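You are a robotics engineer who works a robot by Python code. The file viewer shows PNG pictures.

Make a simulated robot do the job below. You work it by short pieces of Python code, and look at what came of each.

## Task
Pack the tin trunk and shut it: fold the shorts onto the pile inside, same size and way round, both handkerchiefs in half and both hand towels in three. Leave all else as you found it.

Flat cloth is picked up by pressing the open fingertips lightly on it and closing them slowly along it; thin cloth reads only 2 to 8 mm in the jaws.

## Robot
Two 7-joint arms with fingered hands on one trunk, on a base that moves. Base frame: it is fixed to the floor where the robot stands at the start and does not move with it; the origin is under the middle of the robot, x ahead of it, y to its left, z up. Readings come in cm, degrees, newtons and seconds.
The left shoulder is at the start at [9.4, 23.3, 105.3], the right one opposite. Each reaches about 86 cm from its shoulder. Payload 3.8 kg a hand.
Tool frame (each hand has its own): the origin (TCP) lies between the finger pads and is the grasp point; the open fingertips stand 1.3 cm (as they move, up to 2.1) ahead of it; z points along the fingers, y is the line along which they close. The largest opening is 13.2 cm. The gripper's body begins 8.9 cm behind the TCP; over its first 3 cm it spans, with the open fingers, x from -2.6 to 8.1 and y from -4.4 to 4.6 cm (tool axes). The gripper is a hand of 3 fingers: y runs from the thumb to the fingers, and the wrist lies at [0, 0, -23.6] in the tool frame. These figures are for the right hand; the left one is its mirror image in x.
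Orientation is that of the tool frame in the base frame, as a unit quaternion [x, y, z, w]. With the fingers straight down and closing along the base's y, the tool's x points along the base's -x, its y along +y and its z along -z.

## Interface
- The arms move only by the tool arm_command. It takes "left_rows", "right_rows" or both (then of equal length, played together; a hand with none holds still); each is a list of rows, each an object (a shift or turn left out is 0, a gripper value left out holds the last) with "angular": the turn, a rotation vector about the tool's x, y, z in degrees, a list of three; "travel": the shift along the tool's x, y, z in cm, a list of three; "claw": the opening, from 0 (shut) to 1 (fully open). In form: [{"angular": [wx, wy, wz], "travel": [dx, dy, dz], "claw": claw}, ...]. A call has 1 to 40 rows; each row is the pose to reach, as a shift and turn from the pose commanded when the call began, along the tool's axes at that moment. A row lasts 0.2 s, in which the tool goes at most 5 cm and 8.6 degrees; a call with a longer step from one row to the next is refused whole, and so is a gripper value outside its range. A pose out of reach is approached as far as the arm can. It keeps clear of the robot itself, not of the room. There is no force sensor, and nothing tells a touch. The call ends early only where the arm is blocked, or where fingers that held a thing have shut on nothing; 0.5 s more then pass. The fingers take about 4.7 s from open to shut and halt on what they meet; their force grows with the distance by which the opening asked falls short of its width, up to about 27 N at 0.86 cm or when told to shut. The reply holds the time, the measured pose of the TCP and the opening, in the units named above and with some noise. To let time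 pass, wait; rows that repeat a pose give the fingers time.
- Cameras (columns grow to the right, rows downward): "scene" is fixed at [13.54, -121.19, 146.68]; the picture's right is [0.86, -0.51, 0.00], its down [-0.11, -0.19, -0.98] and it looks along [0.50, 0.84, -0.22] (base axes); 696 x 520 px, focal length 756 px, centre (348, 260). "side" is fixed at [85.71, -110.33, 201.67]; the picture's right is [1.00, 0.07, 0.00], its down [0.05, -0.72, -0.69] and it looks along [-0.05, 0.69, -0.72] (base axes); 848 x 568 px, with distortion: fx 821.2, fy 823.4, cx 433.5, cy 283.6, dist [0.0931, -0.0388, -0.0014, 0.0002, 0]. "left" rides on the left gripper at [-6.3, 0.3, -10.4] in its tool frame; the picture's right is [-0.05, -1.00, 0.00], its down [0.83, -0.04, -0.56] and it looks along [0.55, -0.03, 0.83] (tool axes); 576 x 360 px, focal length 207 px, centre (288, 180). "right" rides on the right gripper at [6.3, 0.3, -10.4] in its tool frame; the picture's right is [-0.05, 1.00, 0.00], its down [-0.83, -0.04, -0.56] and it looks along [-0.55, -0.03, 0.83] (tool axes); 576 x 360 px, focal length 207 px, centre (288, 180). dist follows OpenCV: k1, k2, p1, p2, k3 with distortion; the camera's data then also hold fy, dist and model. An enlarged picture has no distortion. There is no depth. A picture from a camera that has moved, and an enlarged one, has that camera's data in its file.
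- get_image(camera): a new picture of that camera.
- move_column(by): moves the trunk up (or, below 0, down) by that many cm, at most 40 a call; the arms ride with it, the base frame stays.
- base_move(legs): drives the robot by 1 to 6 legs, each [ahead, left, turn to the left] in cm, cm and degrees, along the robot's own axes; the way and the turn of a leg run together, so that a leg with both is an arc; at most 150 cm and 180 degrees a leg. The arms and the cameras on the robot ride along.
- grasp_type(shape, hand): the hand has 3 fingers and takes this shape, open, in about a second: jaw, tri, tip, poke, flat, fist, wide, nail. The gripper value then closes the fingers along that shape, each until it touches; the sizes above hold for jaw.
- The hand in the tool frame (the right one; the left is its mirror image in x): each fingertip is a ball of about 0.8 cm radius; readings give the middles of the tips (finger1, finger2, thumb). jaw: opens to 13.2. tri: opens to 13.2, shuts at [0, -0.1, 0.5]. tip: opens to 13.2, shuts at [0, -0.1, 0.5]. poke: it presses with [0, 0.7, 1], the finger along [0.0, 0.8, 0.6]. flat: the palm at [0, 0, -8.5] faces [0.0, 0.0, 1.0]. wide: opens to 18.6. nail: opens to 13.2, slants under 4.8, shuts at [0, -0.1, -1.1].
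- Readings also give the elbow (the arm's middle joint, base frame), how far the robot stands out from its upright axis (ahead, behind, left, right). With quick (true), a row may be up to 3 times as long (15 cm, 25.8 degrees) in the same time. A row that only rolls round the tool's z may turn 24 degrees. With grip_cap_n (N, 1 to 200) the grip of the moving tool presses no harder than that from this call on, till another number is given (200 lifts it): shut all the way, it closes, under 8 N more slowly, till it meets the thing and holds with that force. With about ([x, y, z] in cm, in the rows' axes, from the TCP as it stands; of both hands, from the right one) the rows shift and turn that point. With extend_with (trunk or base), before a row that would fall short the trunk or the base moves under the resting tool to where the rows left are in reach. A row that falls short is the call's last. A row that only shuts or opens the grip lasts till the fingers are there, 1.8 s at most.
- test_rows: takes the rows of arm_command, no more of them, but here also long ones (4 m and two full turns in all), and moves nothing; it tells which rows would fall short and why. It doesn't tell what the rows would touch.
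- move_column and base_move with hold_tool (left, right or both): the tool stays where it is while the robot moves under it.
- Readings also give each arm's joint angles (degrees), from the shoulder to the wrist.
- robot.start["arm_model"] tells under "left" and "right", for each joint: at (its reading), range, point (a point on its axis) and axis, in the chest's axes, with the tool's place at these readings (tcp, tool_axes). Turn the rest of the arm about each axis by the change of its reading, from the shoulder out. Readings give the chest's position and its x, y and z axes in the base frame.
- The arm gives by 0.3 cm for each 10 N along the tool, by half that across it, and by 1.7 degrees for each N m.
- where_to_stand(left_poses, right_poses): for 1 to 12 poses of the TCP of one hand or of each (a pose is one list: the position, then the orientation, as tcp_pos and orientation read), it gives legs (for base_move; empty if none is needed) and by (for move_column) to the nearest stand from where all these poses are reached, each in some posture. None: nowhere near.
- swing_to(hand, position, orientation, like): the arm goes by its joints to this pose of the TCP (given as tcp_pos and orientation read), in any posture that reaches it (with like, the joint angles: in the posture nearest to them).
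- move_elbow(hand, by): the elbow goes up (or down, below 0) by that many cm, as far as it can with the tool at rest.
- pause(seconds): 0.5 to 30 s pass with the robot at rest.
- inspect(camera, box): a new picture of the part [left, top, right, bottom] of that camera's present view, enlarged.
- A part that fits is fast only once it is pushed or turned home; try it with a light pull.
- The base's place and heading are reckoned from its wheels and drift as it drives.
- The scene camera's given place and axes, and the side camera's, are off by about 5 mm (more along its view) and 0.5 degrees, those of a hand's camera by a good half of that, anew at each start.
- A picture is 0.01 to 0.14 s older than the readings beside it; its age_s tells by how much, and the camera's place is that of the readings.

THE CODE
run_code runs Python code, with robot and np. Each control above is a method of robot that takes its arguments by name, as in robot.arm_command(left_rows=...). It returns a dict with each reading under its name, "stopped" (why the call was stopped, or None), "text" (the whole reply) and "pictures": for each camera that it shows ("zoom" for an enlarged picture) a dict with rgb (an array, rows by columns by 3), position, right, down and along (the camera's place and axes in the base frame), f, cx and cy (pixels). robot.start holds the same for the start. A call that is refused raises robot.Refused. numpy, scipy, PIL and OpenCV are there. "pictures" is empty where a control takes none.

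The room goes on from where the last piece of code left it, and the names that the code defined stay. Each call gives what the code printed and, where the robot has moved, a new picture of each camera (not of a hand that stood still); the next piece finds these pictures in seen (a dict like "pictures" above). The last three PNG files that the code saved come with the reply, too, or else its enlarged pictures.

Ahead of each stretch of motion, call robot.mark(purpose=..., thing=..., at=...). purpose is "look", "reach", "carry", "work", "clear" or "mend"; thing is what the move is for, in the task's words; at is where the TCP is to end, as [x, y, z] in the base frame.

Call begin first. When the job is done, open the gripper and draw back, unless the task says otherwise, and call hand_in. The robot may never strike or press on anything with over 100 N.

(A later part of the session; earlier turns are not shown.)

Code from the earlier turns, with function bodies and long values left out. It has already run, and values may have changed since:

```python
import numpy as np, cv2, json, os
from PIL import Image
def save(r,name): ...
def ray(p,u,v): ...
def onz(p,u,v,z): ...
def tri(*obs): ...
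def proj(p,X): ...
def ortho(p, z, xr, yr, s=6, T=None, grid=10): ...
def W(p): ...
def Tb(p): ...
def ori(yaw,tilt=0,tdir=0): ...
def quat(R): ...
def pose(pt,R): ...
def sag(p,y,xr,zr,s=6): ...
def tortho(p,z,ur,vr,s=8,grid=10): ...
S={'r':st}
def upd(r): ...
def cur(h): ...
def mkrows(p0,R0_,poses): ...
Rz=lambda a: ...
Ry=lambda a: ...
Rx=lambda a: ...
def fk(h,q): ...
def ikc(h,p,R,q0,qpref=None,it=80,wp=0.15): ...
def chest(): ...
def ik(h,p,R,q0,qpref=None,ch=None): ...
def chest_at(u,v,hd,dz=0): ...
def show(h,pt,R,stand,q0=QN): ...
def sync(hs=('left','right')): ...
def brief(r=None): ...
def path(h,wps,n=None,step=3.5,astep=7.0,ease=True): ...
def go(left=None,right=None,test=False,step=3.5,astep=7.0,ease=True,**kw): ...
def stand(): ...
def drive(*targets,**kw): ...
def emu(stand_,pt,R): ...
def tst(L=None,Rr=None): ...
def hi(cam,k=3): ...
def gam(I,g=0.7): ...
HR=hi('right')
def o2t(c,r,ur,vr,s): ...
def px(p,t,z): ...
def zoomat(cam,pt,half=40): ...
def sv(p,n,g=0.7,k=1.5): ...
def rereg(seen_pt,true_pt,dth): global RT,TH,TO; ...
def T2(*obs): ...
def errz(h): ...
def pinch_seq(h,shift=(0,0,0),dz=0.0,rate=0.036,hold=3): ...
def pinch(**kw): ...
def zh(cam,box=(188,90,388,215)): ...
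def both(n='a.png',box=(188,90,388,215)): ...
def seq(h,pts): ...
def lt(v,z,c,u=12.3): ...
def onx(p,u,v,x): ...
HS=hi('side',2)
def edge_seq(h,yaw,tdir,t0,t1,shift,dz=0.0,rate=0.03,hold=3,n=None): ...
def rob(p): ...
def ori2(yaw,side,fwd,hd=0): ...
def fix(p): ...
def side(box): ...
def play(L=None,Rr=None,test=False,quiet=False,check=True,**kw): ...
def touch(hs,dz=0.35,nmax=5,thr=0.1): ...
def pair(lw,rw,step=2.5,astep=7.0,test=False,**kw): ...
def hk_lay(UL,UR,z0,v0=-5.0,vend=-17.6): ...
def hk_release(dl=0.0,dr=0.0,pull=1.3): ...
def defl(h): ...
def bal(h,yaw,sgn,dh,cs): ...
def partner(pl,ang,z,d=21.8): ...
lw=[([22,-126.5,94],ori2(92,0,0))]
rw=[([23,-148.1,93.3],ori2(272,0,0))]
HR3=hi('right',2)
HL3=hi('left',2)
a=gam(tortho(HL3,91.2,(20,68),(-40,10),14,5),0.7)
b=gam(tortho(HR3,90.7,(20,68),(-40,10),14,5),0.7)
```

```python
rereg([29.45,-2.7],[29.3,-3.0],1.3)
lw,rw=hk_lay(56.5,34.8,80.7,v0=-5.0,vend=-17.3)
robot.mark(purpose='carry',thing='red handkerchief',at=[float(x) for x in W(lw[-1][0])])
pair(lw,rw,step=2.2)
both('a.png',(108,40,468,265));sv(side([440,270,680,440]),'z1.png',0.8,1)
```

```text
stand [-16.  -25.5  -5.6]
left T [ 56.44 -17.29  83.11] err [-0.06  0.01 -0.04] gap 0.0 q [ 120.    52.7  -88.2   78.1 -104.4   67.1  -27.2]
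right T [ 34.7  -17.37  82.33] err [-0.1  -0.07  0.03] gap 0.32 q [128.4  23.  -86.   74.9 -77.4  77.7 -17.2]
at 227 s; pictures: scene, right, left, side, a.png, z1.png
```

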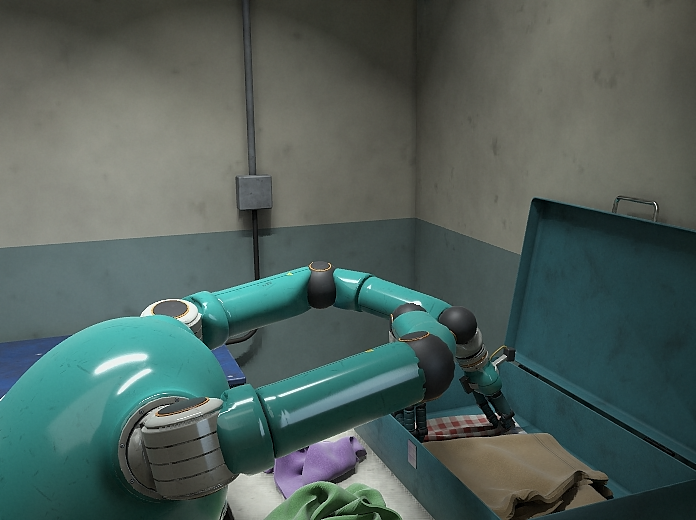

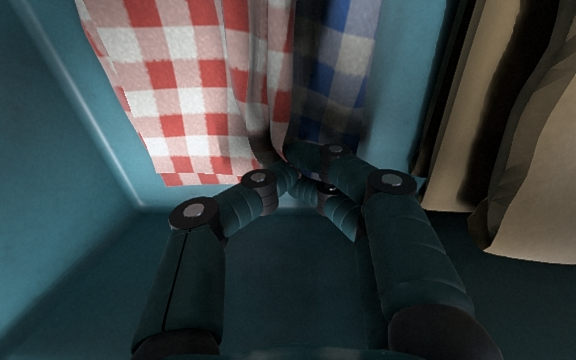

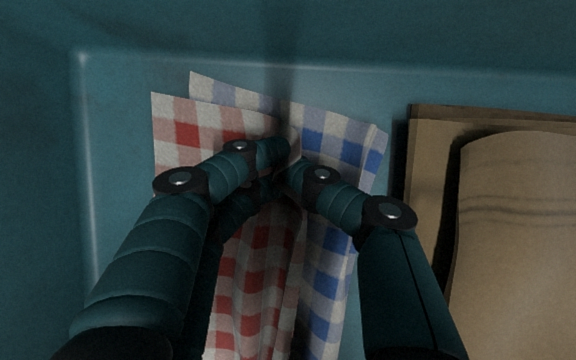

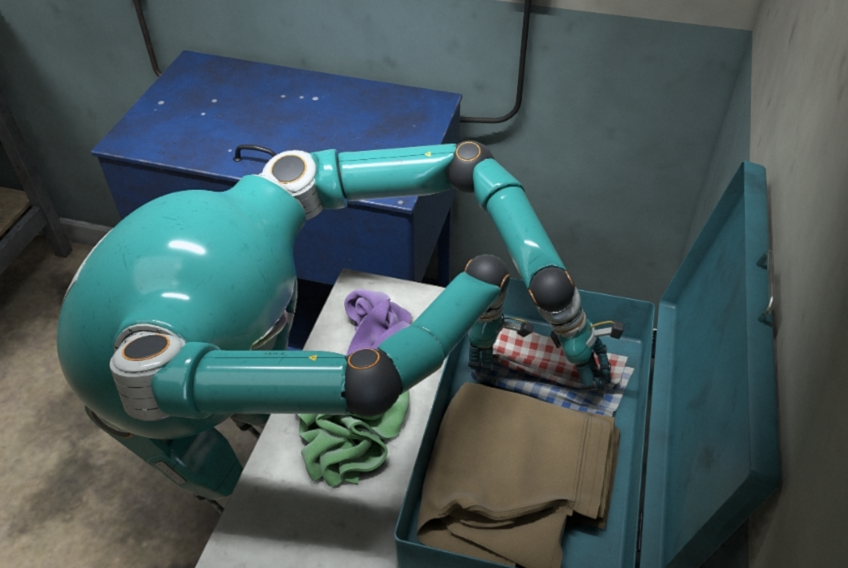

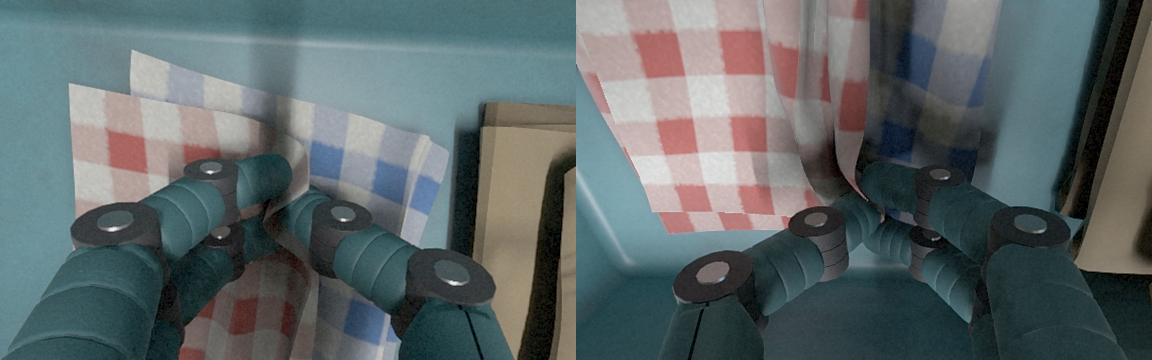

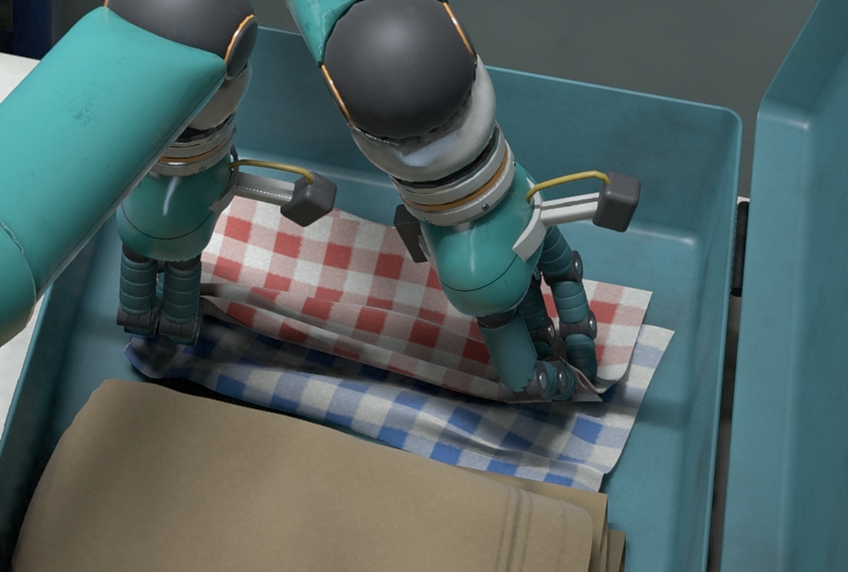

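```python
L,Rr=hk_release(dl=0.3,dr=0.15,pull=1.8)
robot.mark(purpose='clear',thing='red handkerchief',at=[float(x) for x in L[-1][0]])
play(L,Rr)
pair([([52,-17,97],ori2(5,0,22),0.2),([27,-8,103],ori2(20,-10,15),0.33)],[([34.5,-25,97],ori2(180,0,0),0.2),([25,-45,103],ori2(165,10,15),0.33)],step=3.5)
zs=side([440,270,680,440])
a=gam(tortho(zs,81,(26,66),(-28,2),18,5));a.save('a.png');sv(zs,'z1.png',0.8,1)
```

```text
left T [ 56.42 -21.64  88.42] err [-0.08  0.06 -0.03] gap 1.5 q [120.5  54.1 -80.9  77.3 -96.8  63.6 -34.1]
right T [ 34.77 -21.69  87.49] err [-0.03  0.01  0.04] gap 1.57 q [136.4  19.2 -88.9  67.9 -74.6  94.9 -19.5]
left T [ 26.99  -7.99 103.04] err [-0.01  0.01  0.04] gap 4.27 q [139.9  96.  -70.9 128.3 -64.8  89.3   1.1]
right T [ 24.93 -44.99 103.03] err [-0.07  0.01  0.03] gap 4.2 q [139.3  85.4 -70.7 124.4 -65.3  86.4  -7.6]
at 233 s; pictures: scene, right, left, side, a.png, z1.png
```

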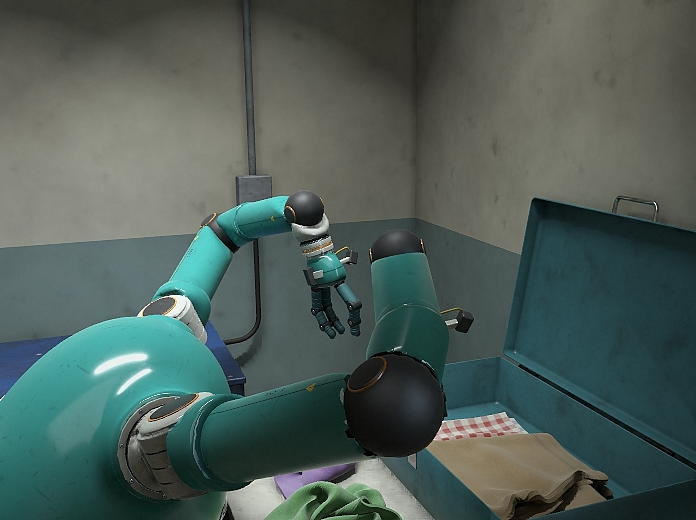

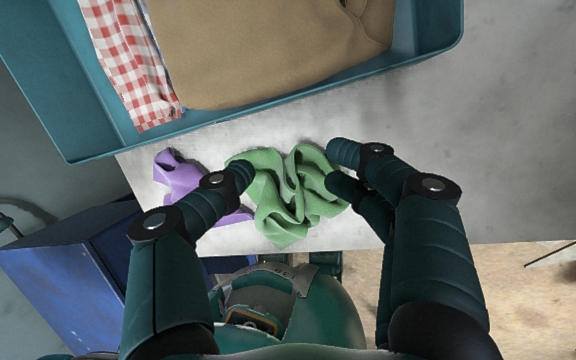

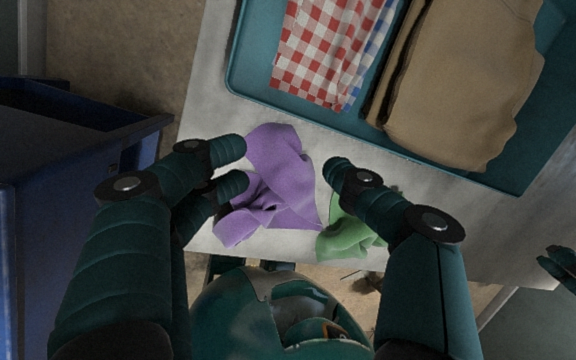

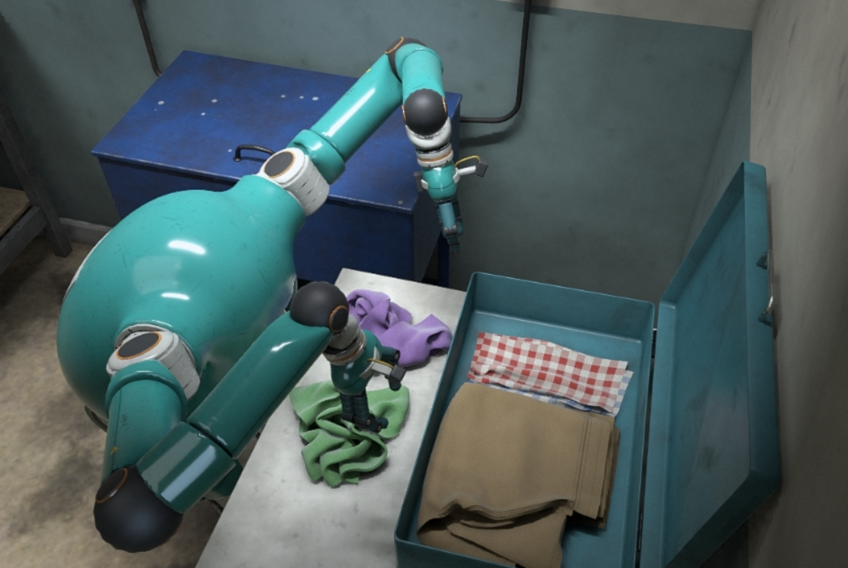

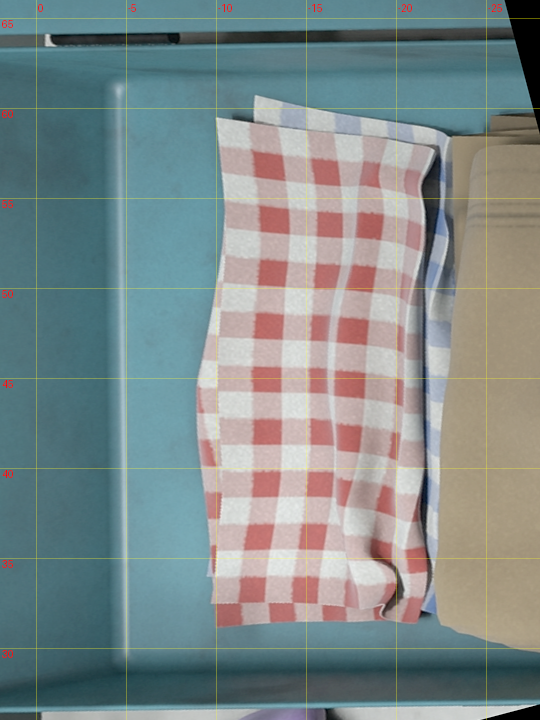

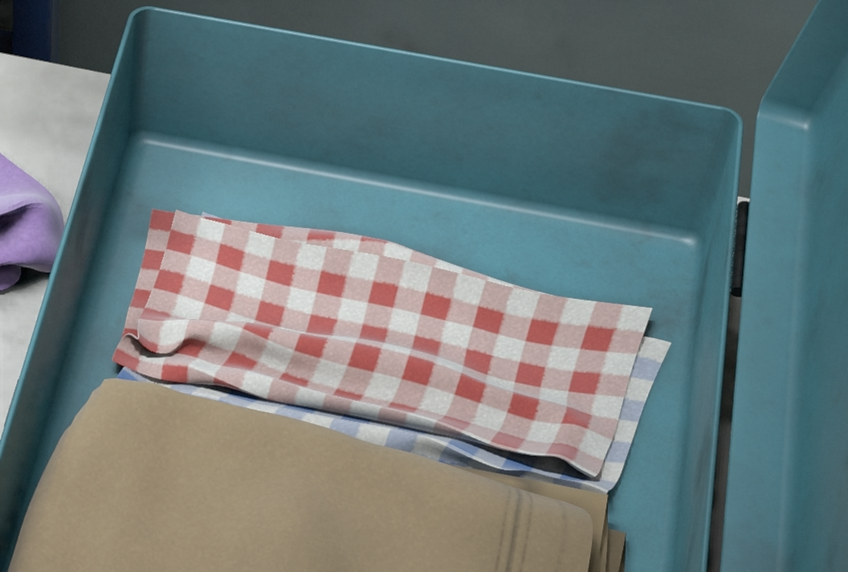

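```python
sv(robot.inspect(camera='right',box=[215,125,375,255])['pictures']['zoom'],'z1.png',0.85,2)
sv(robot.inspect(camera='left',box=[190,110,350,260])['pictures']['zoom'],'z2.png',0.8,2)
sv(side([310,275,470,390]),'z3.png',0.9,1.3)
```

```text
at 233 s; pictures: z1.png, z2.png, z3.png
```

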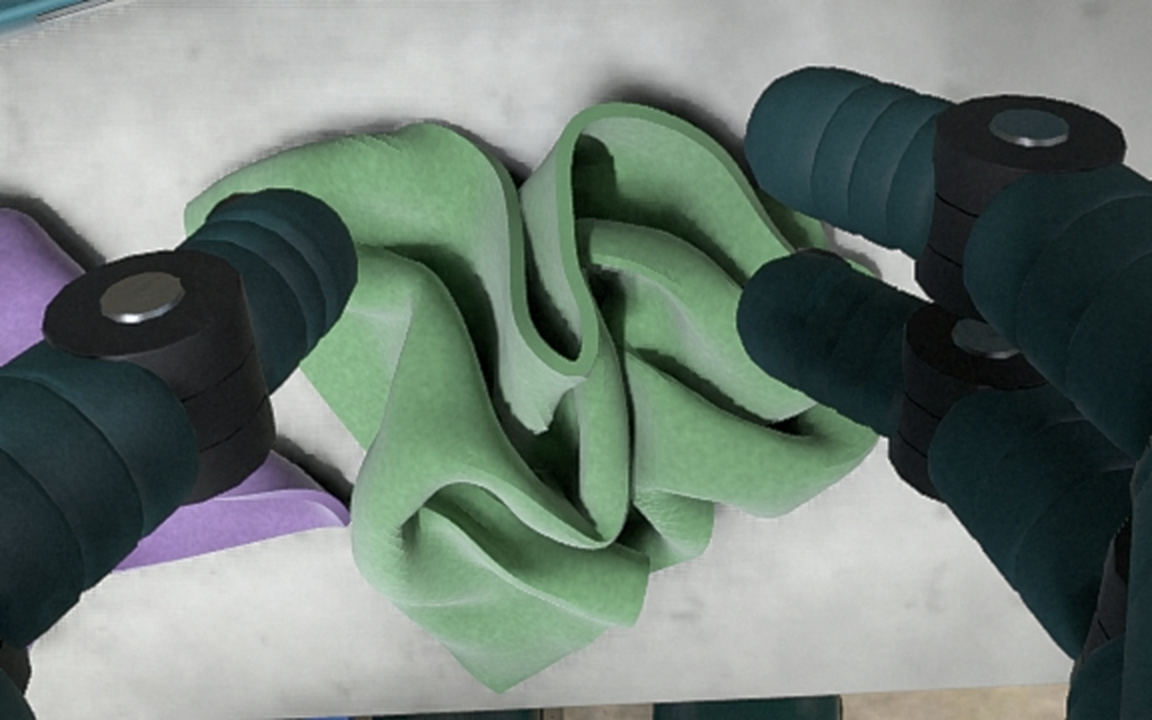

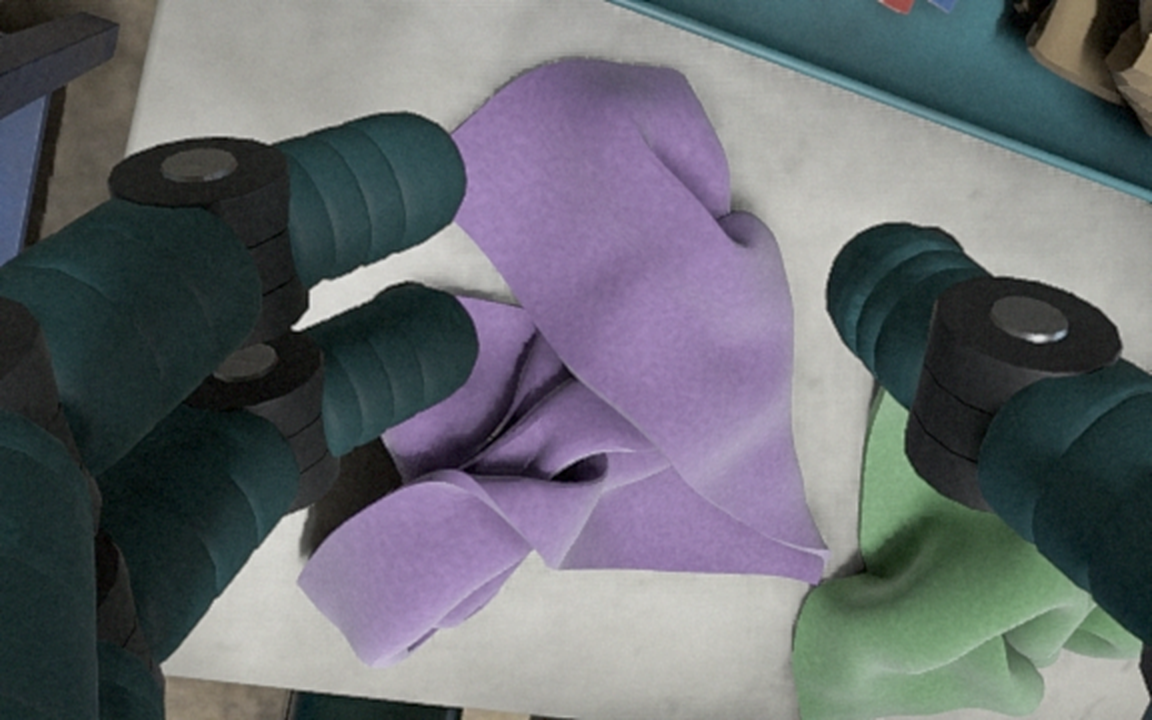

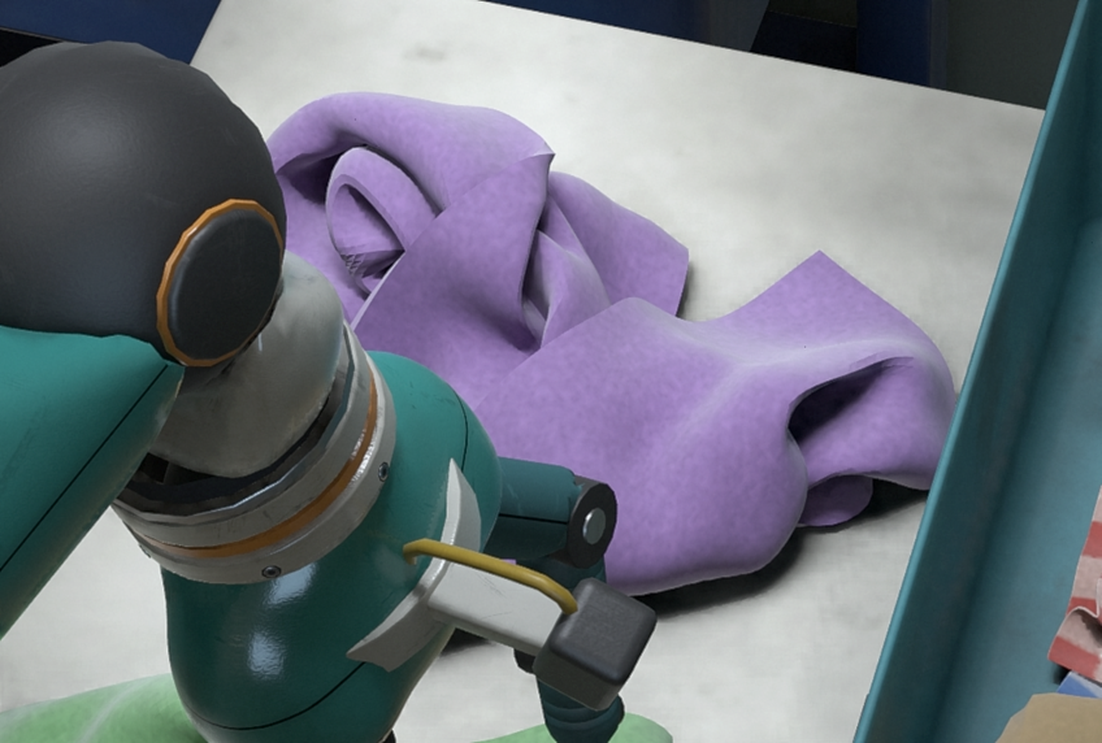

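```python
def crop(p,box,k):
    q=dict(p);im=p['rgb'][box[1]:box[3],box[0]:box[2]]
    q['rgb']=cv2.resize(im,None,fx=k,fy=k,interpolation=cv2.INTER_CUBIC);q['f']=p['f']*k;q['cx']=(p['cx']-box[0]+.5)*k-.5;q['cy']=(p['cy']-box[1]+.5)*k-.5;return q
G1=crop(fix(HS),(560,720,860,1000),3.5);Image.fromarray(G1['rgb']).save('z1.png')
G2=crop(HR,(0,440,320,780),3);Image.fromarray(G2['rgb']).save('z2.png')
G3=fix(robot.inspect(camera='scene',box=[255,440,415,520])['pictures']['zoom']);sv(G3,'z3.png',0.8,1.5)
```

```text
at 233 s; pictures: z1.png, z2.png, z3.png
```

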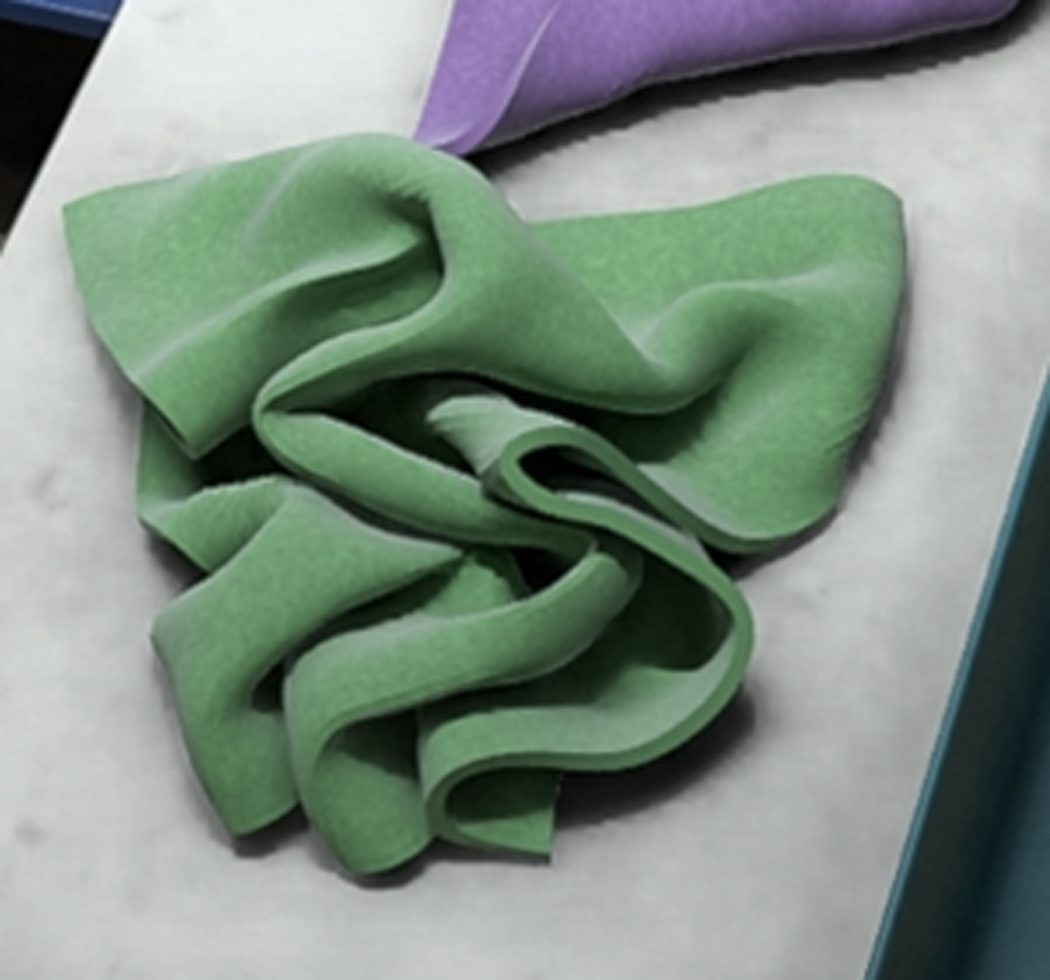

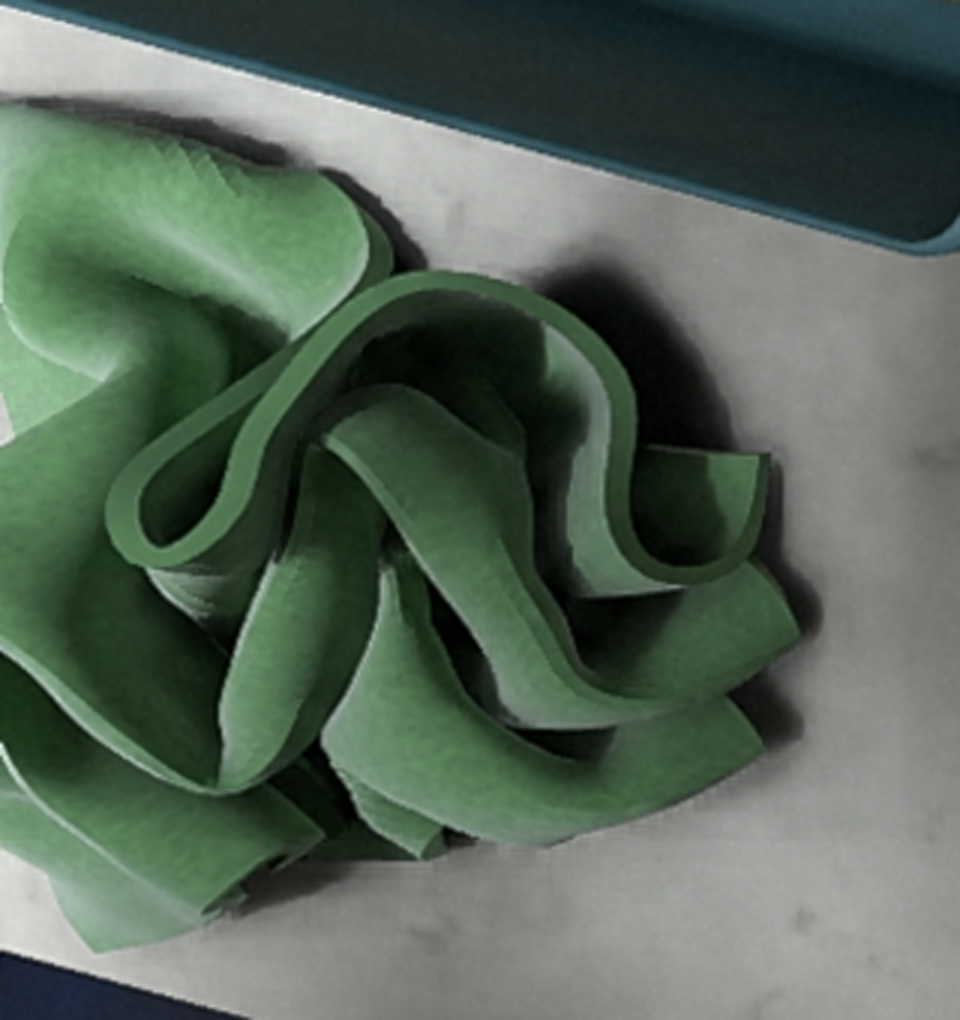

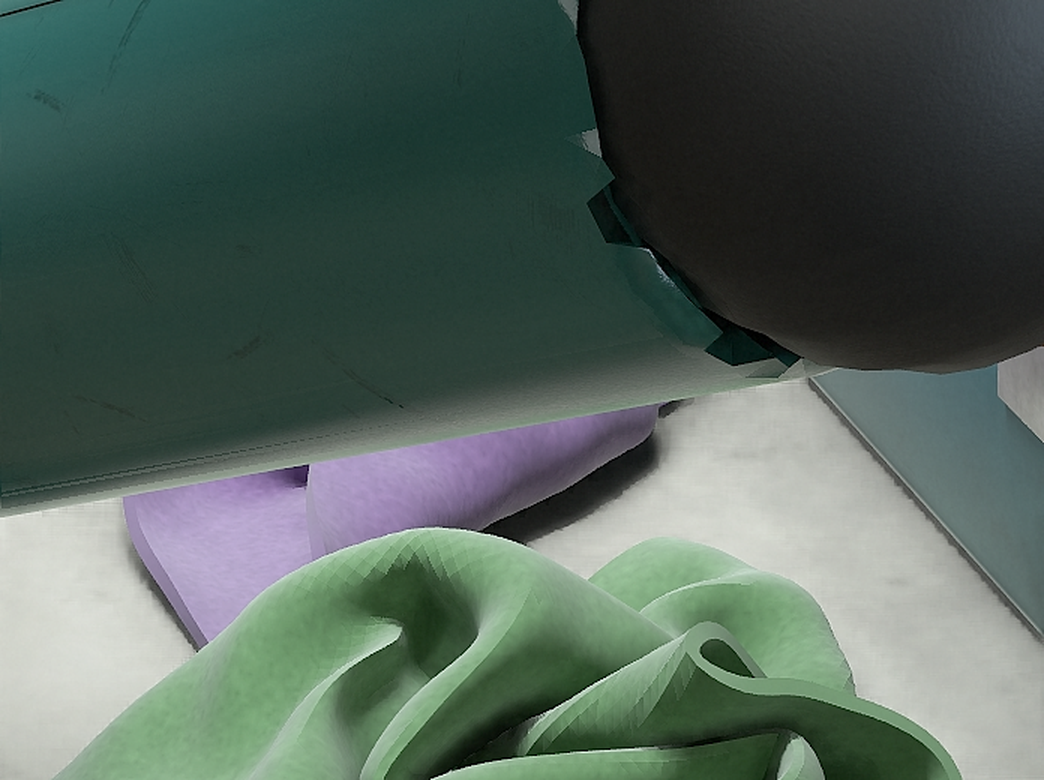

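```python
robot.mark(purpose='reach',thing='green hand towel',at=[float(x) for x in W([10,-28,103])])
drive((-30.5,-46,0));brief()
HL3=hi('left',3)
a=gam(tortho(HL3,80.8,(-6,32),(-52,0),20,5),0.85);a.save('a.png')
b=gam(tortho(side([280,275,480,500]),80.8,(-6,32),(-52,0),20,5),0.85);b.save('b.png')
```

```text
stand [-29.9 -46.    0.4] None
left T [ 10.95 -23.95 103.03] err [0. 0. 0.] gap 4.27 q [139.9  95.8 -71.  128.1 -64.7  89.5   1.1]
right T [ 12.73 -60.93 103.02] err [0. 0. 0.] gap 4.2 q [139.4  85.3 -70.7 124.3 -65.3  86.5  -7.6]
at 236 s; pictures: scene, right, left, side, a.png, b.png
```

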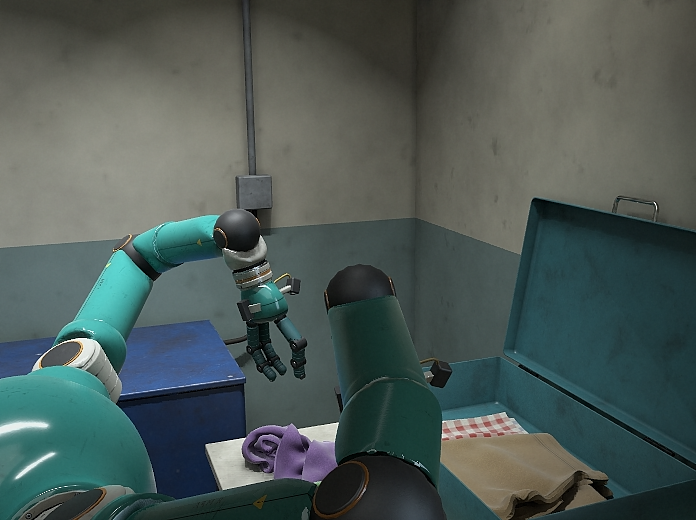

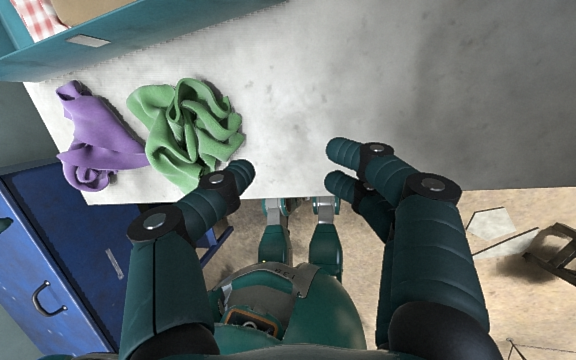

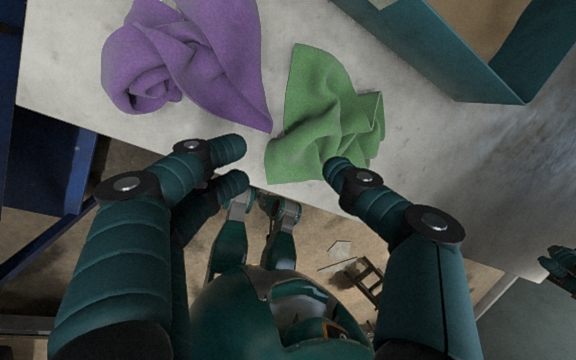

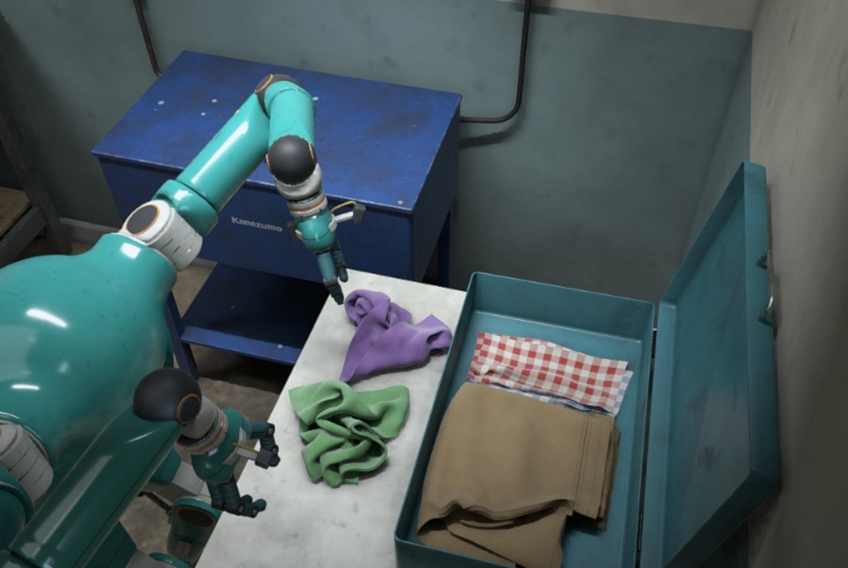

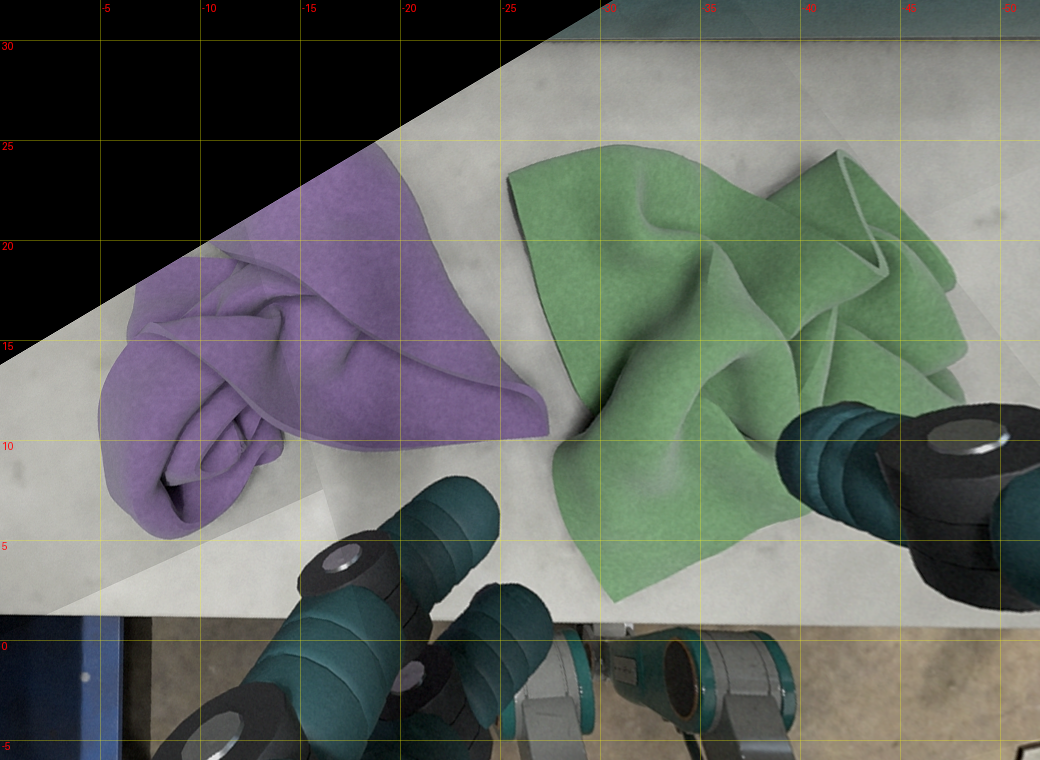

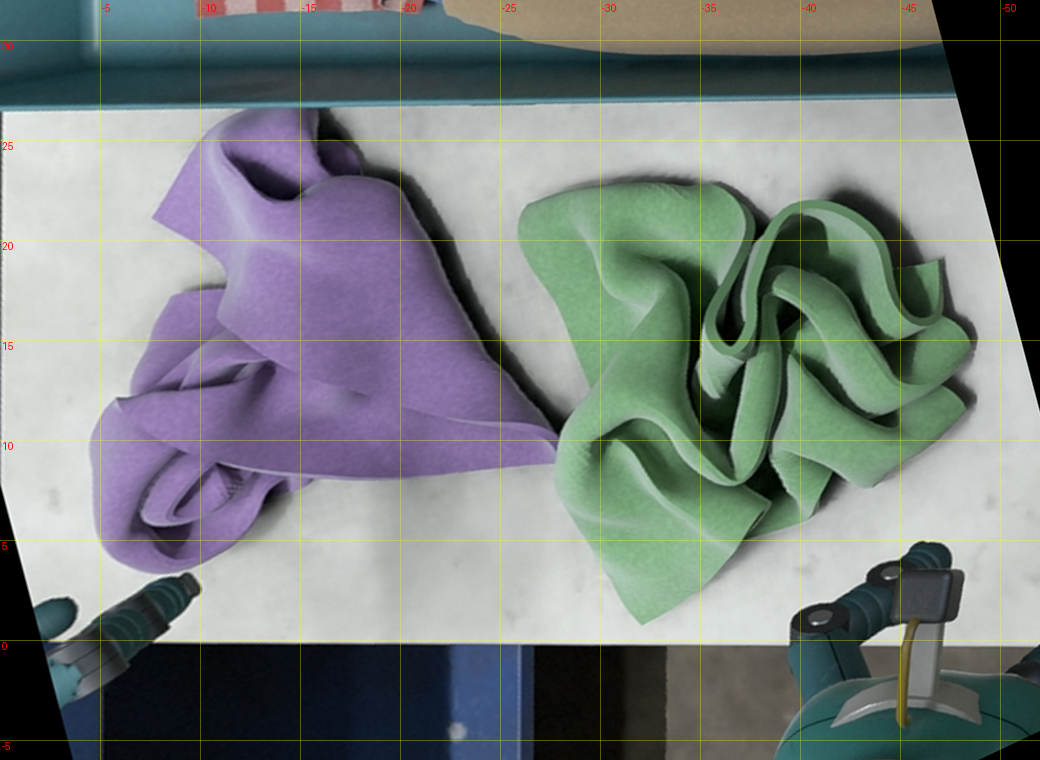

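```python
g=((-6,32),(-52,0),20);sd=side([280,275,480,500])
oA=(HL3,*px(HL3,o2t(615,602,*g),80.8));oB=(HL3,*px(HL3,o2t(508,175,*g),80.8))
rereg([2.0,-30.7],[1.0,-32.0],0.0)
print(Tb(onz(*oA,81.2)),Tb(onz(*oB,81.2)))
lw=[([18,-25,96],ori2(0,-8,8),0.33),([20.3,-28.8,89],ori2(-15,-5,5),0.33)]
rw=[([6,-42,96],ori2(190,8,0),0.33),([3.8,-32,88],ori2(208,3,0),0.33)]
robot.mark(purpose='reach',thing='green hand towel',at=[float(x) for x in W(lw[-1][0])])
pair(lw,rw,step=3)
HL4=hi('left',2);HR4=hi('right',2)
gam(Image.fromarray(HL4['rgb']),0.8).save('a.png');gam(Image.fromarray(HR4['rgb']),0.8).save('b.png')
```

```text
stand [-30.9 -47.3   0.4]
[  1.  -31.9  81.2] [ 22.1 -26.6  81.2]
left T [ 20.27 -28.86  88.93] err [-0.03 -0.06 -0.07] gap 4.27 q [122.3  74.9 -79.4 109.3 -78.3  82.2 -44.2]
right T [  3.77 -31.99  87.95] err [-0.03  0.01 -0.05] gap 4.2 q [137.4  21.8 -80.8  98.  -74.6  80.2 -12.6]
at 239 s; pictures: scene, right, left, side, a.png, b.png
```

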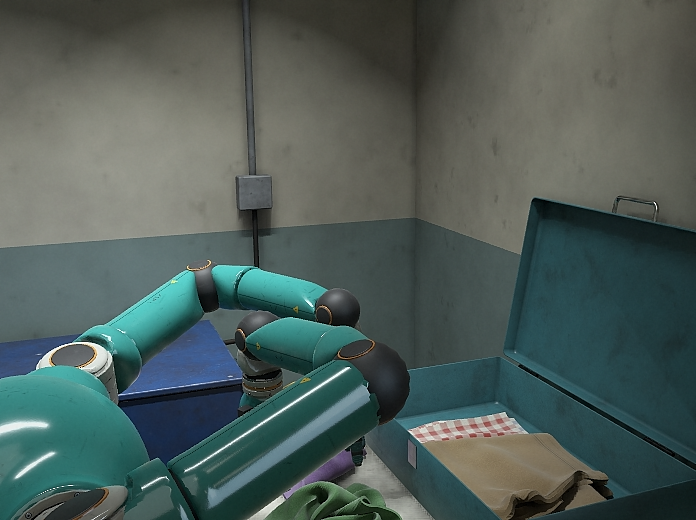

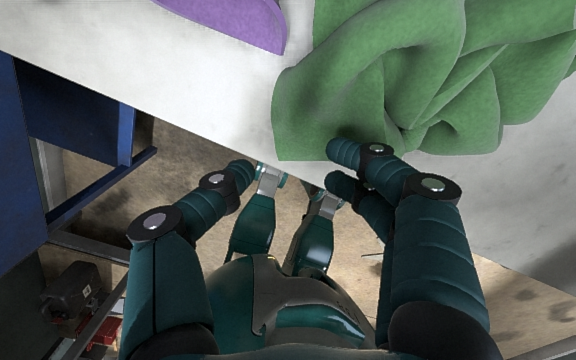

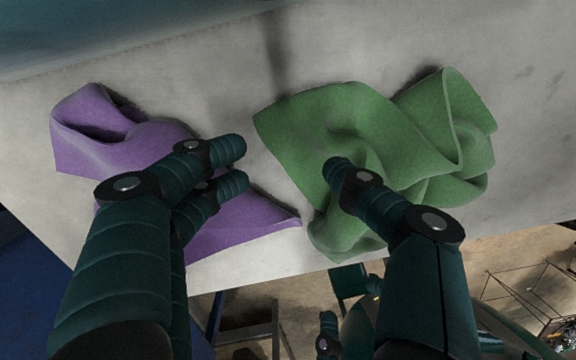

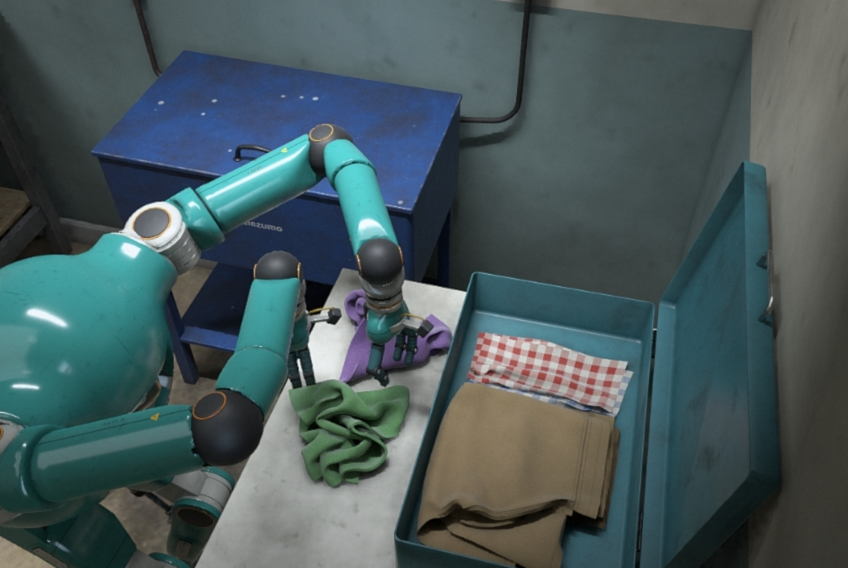

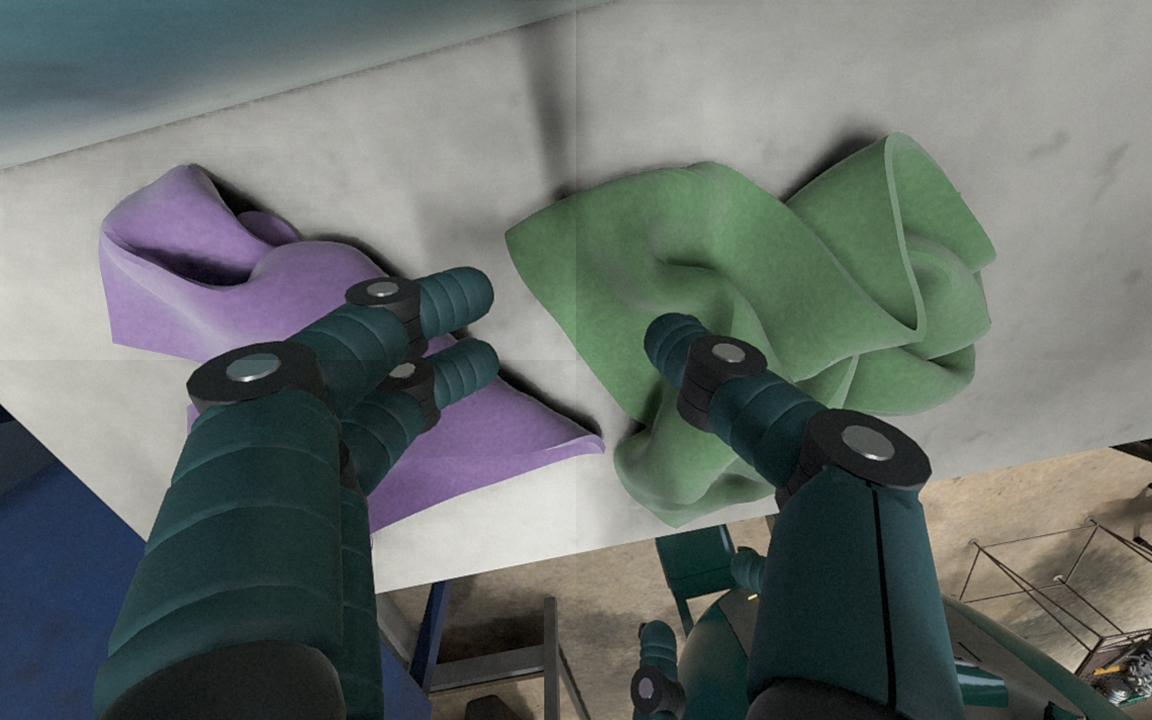

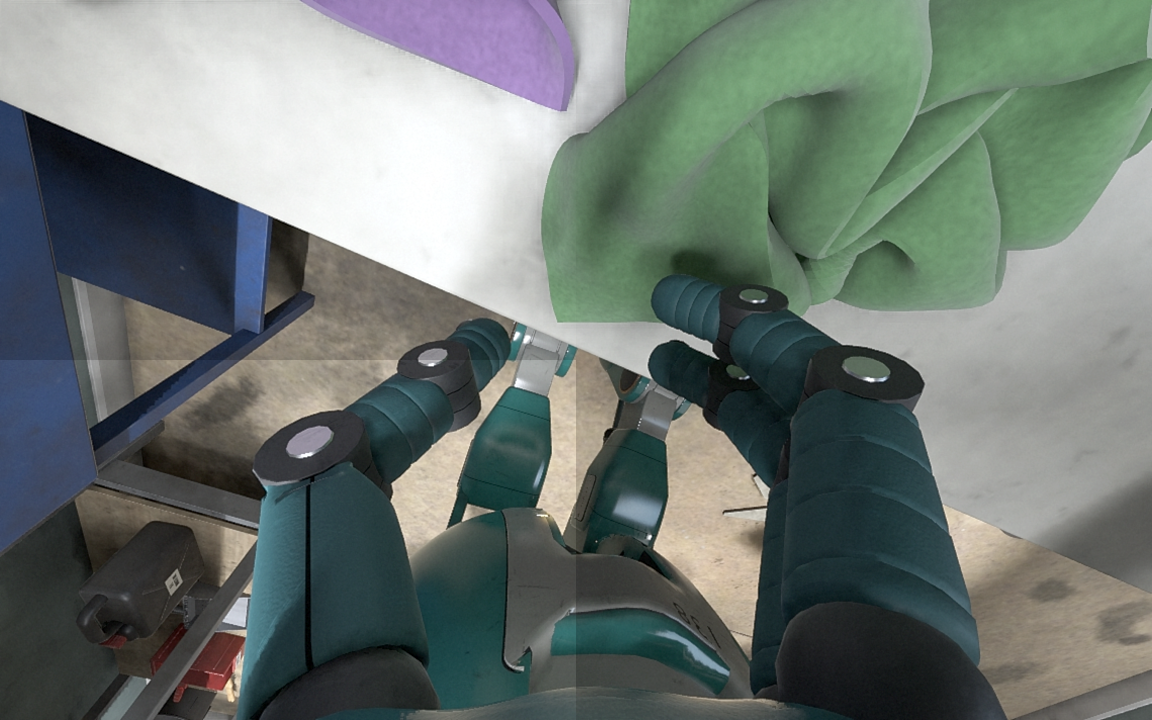

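```python
B=T2(oB,(HL4,505,233));A=T2(oA,(HL4,677,528));A2=T2(oA,(HR4,557,321))
for z in(80.2,80.7):print(Tb(onz(HR4,557,321,z)),Tb(onz(HR4,543,230,z+1.5)),Tb(onz(HR4,660,321,z)))
print(Tb(onz(HL4,535,297,B[2])),Tb(onz(HL4,630,420,B[2])))
a=gam(tortho(HL4,B[2],(12,30),(-38,-20),30,2),0.85);b=gam(tortho(HR4,80.4,(-4,14),(-42,-24),30,2),0.85)
Image.fromarray(np.hstack([a,b])).save('a.png')
```

```text
[ 22.32 -26.66  80.69] [0.07, 0.07]
[  0.85 -32.12  80.68] [0.03, 0.03]
[  1.12 -31.81  81.74] [0.12, 0.12]
[  0.2 -32.1  80.2] [  4.5 -29.7  81.7] [  2.5 -36.6  80.2]
[  0.5 -32.   80.7] [  4.6 -29.7  82.2] [  2.7 -36.4  80.7]
[ 19.1 -27.1  80.7] [ 10.7 -30.4  80.7]
at 239 s; pictures: a.png
```

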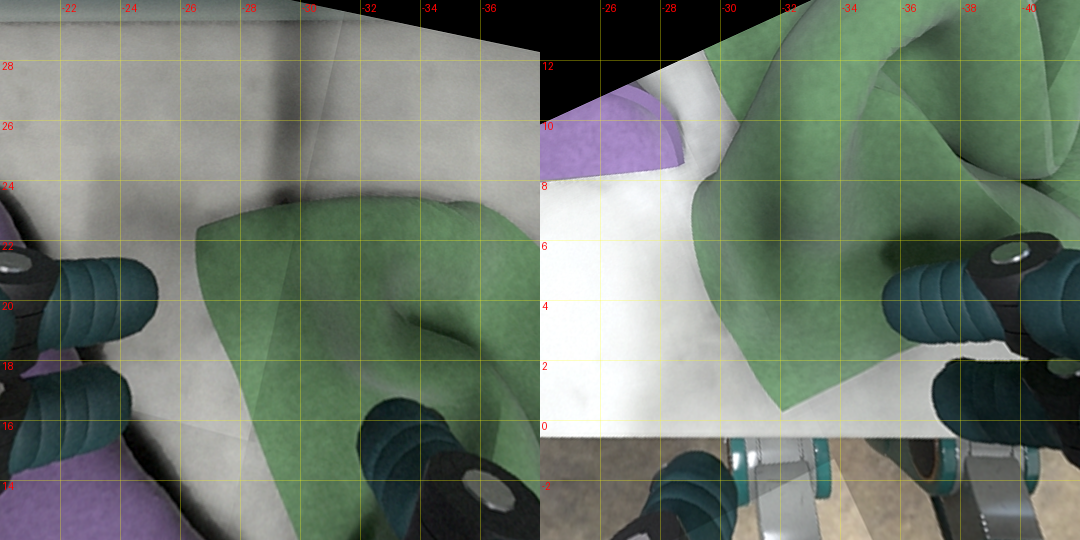

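```python
lw=[([20.1,-28.55,85],ori(14,2.5,-76)),([20.1,-28.55,81.6],None)]
rw=[([3.3,-32.25,85],ori(208,4.5,-62)),([3.3,-32.25,81.2],None)]
robot.mark(purpose='reach',thing='green hand towel',at=[float(x) for x in W(lw[-1][0])])
pair(lw,rw,step=1.6,quiet=True);touch(['left','right'],dz=0.3,thr=0.2);print(defl('left'),defl('right'));both('a.png')
play(edge_seq('left',14,-76,2.5,4,0.8,dz=-0.05,n=8),edge_seq('right',208,-62,4.5,7,0.8,dz=-0.05,n=8));both('b.png')
```

```text
left T [ 20.08 -28.54  81.62] err [-0.02  0.01  0.32] gap 4.38 q [117.2  70.9 -85.1 107.1 -82.   77.9 -15.6]
right T [  3.19 -32.19  81.22] err [-0.11  0.06  0.32] gap 4.34 q [135.3  14.7 -88.2  95.4 -78.7  79.2 -10.2]
[ 0.3 -0.2  0.3] [ 0.2  0.2 -0.2]
left T [ 20.24 -29.34  81.39] err [-0.05 -0.01  0.14] gap 0.98 q [116.8  70.3 -84.7 107.1 -82.2  76.9 -15.1]
right T [  3.62 -32.94  80.95] err [-0.05  0.01  0.1 ] gap 1.23 q [135.8  14.2 -89.2  95.  -78.7  80.7 -10.4]
at 245 s; pictures: scene, right, left, side, a.png, b.png
```

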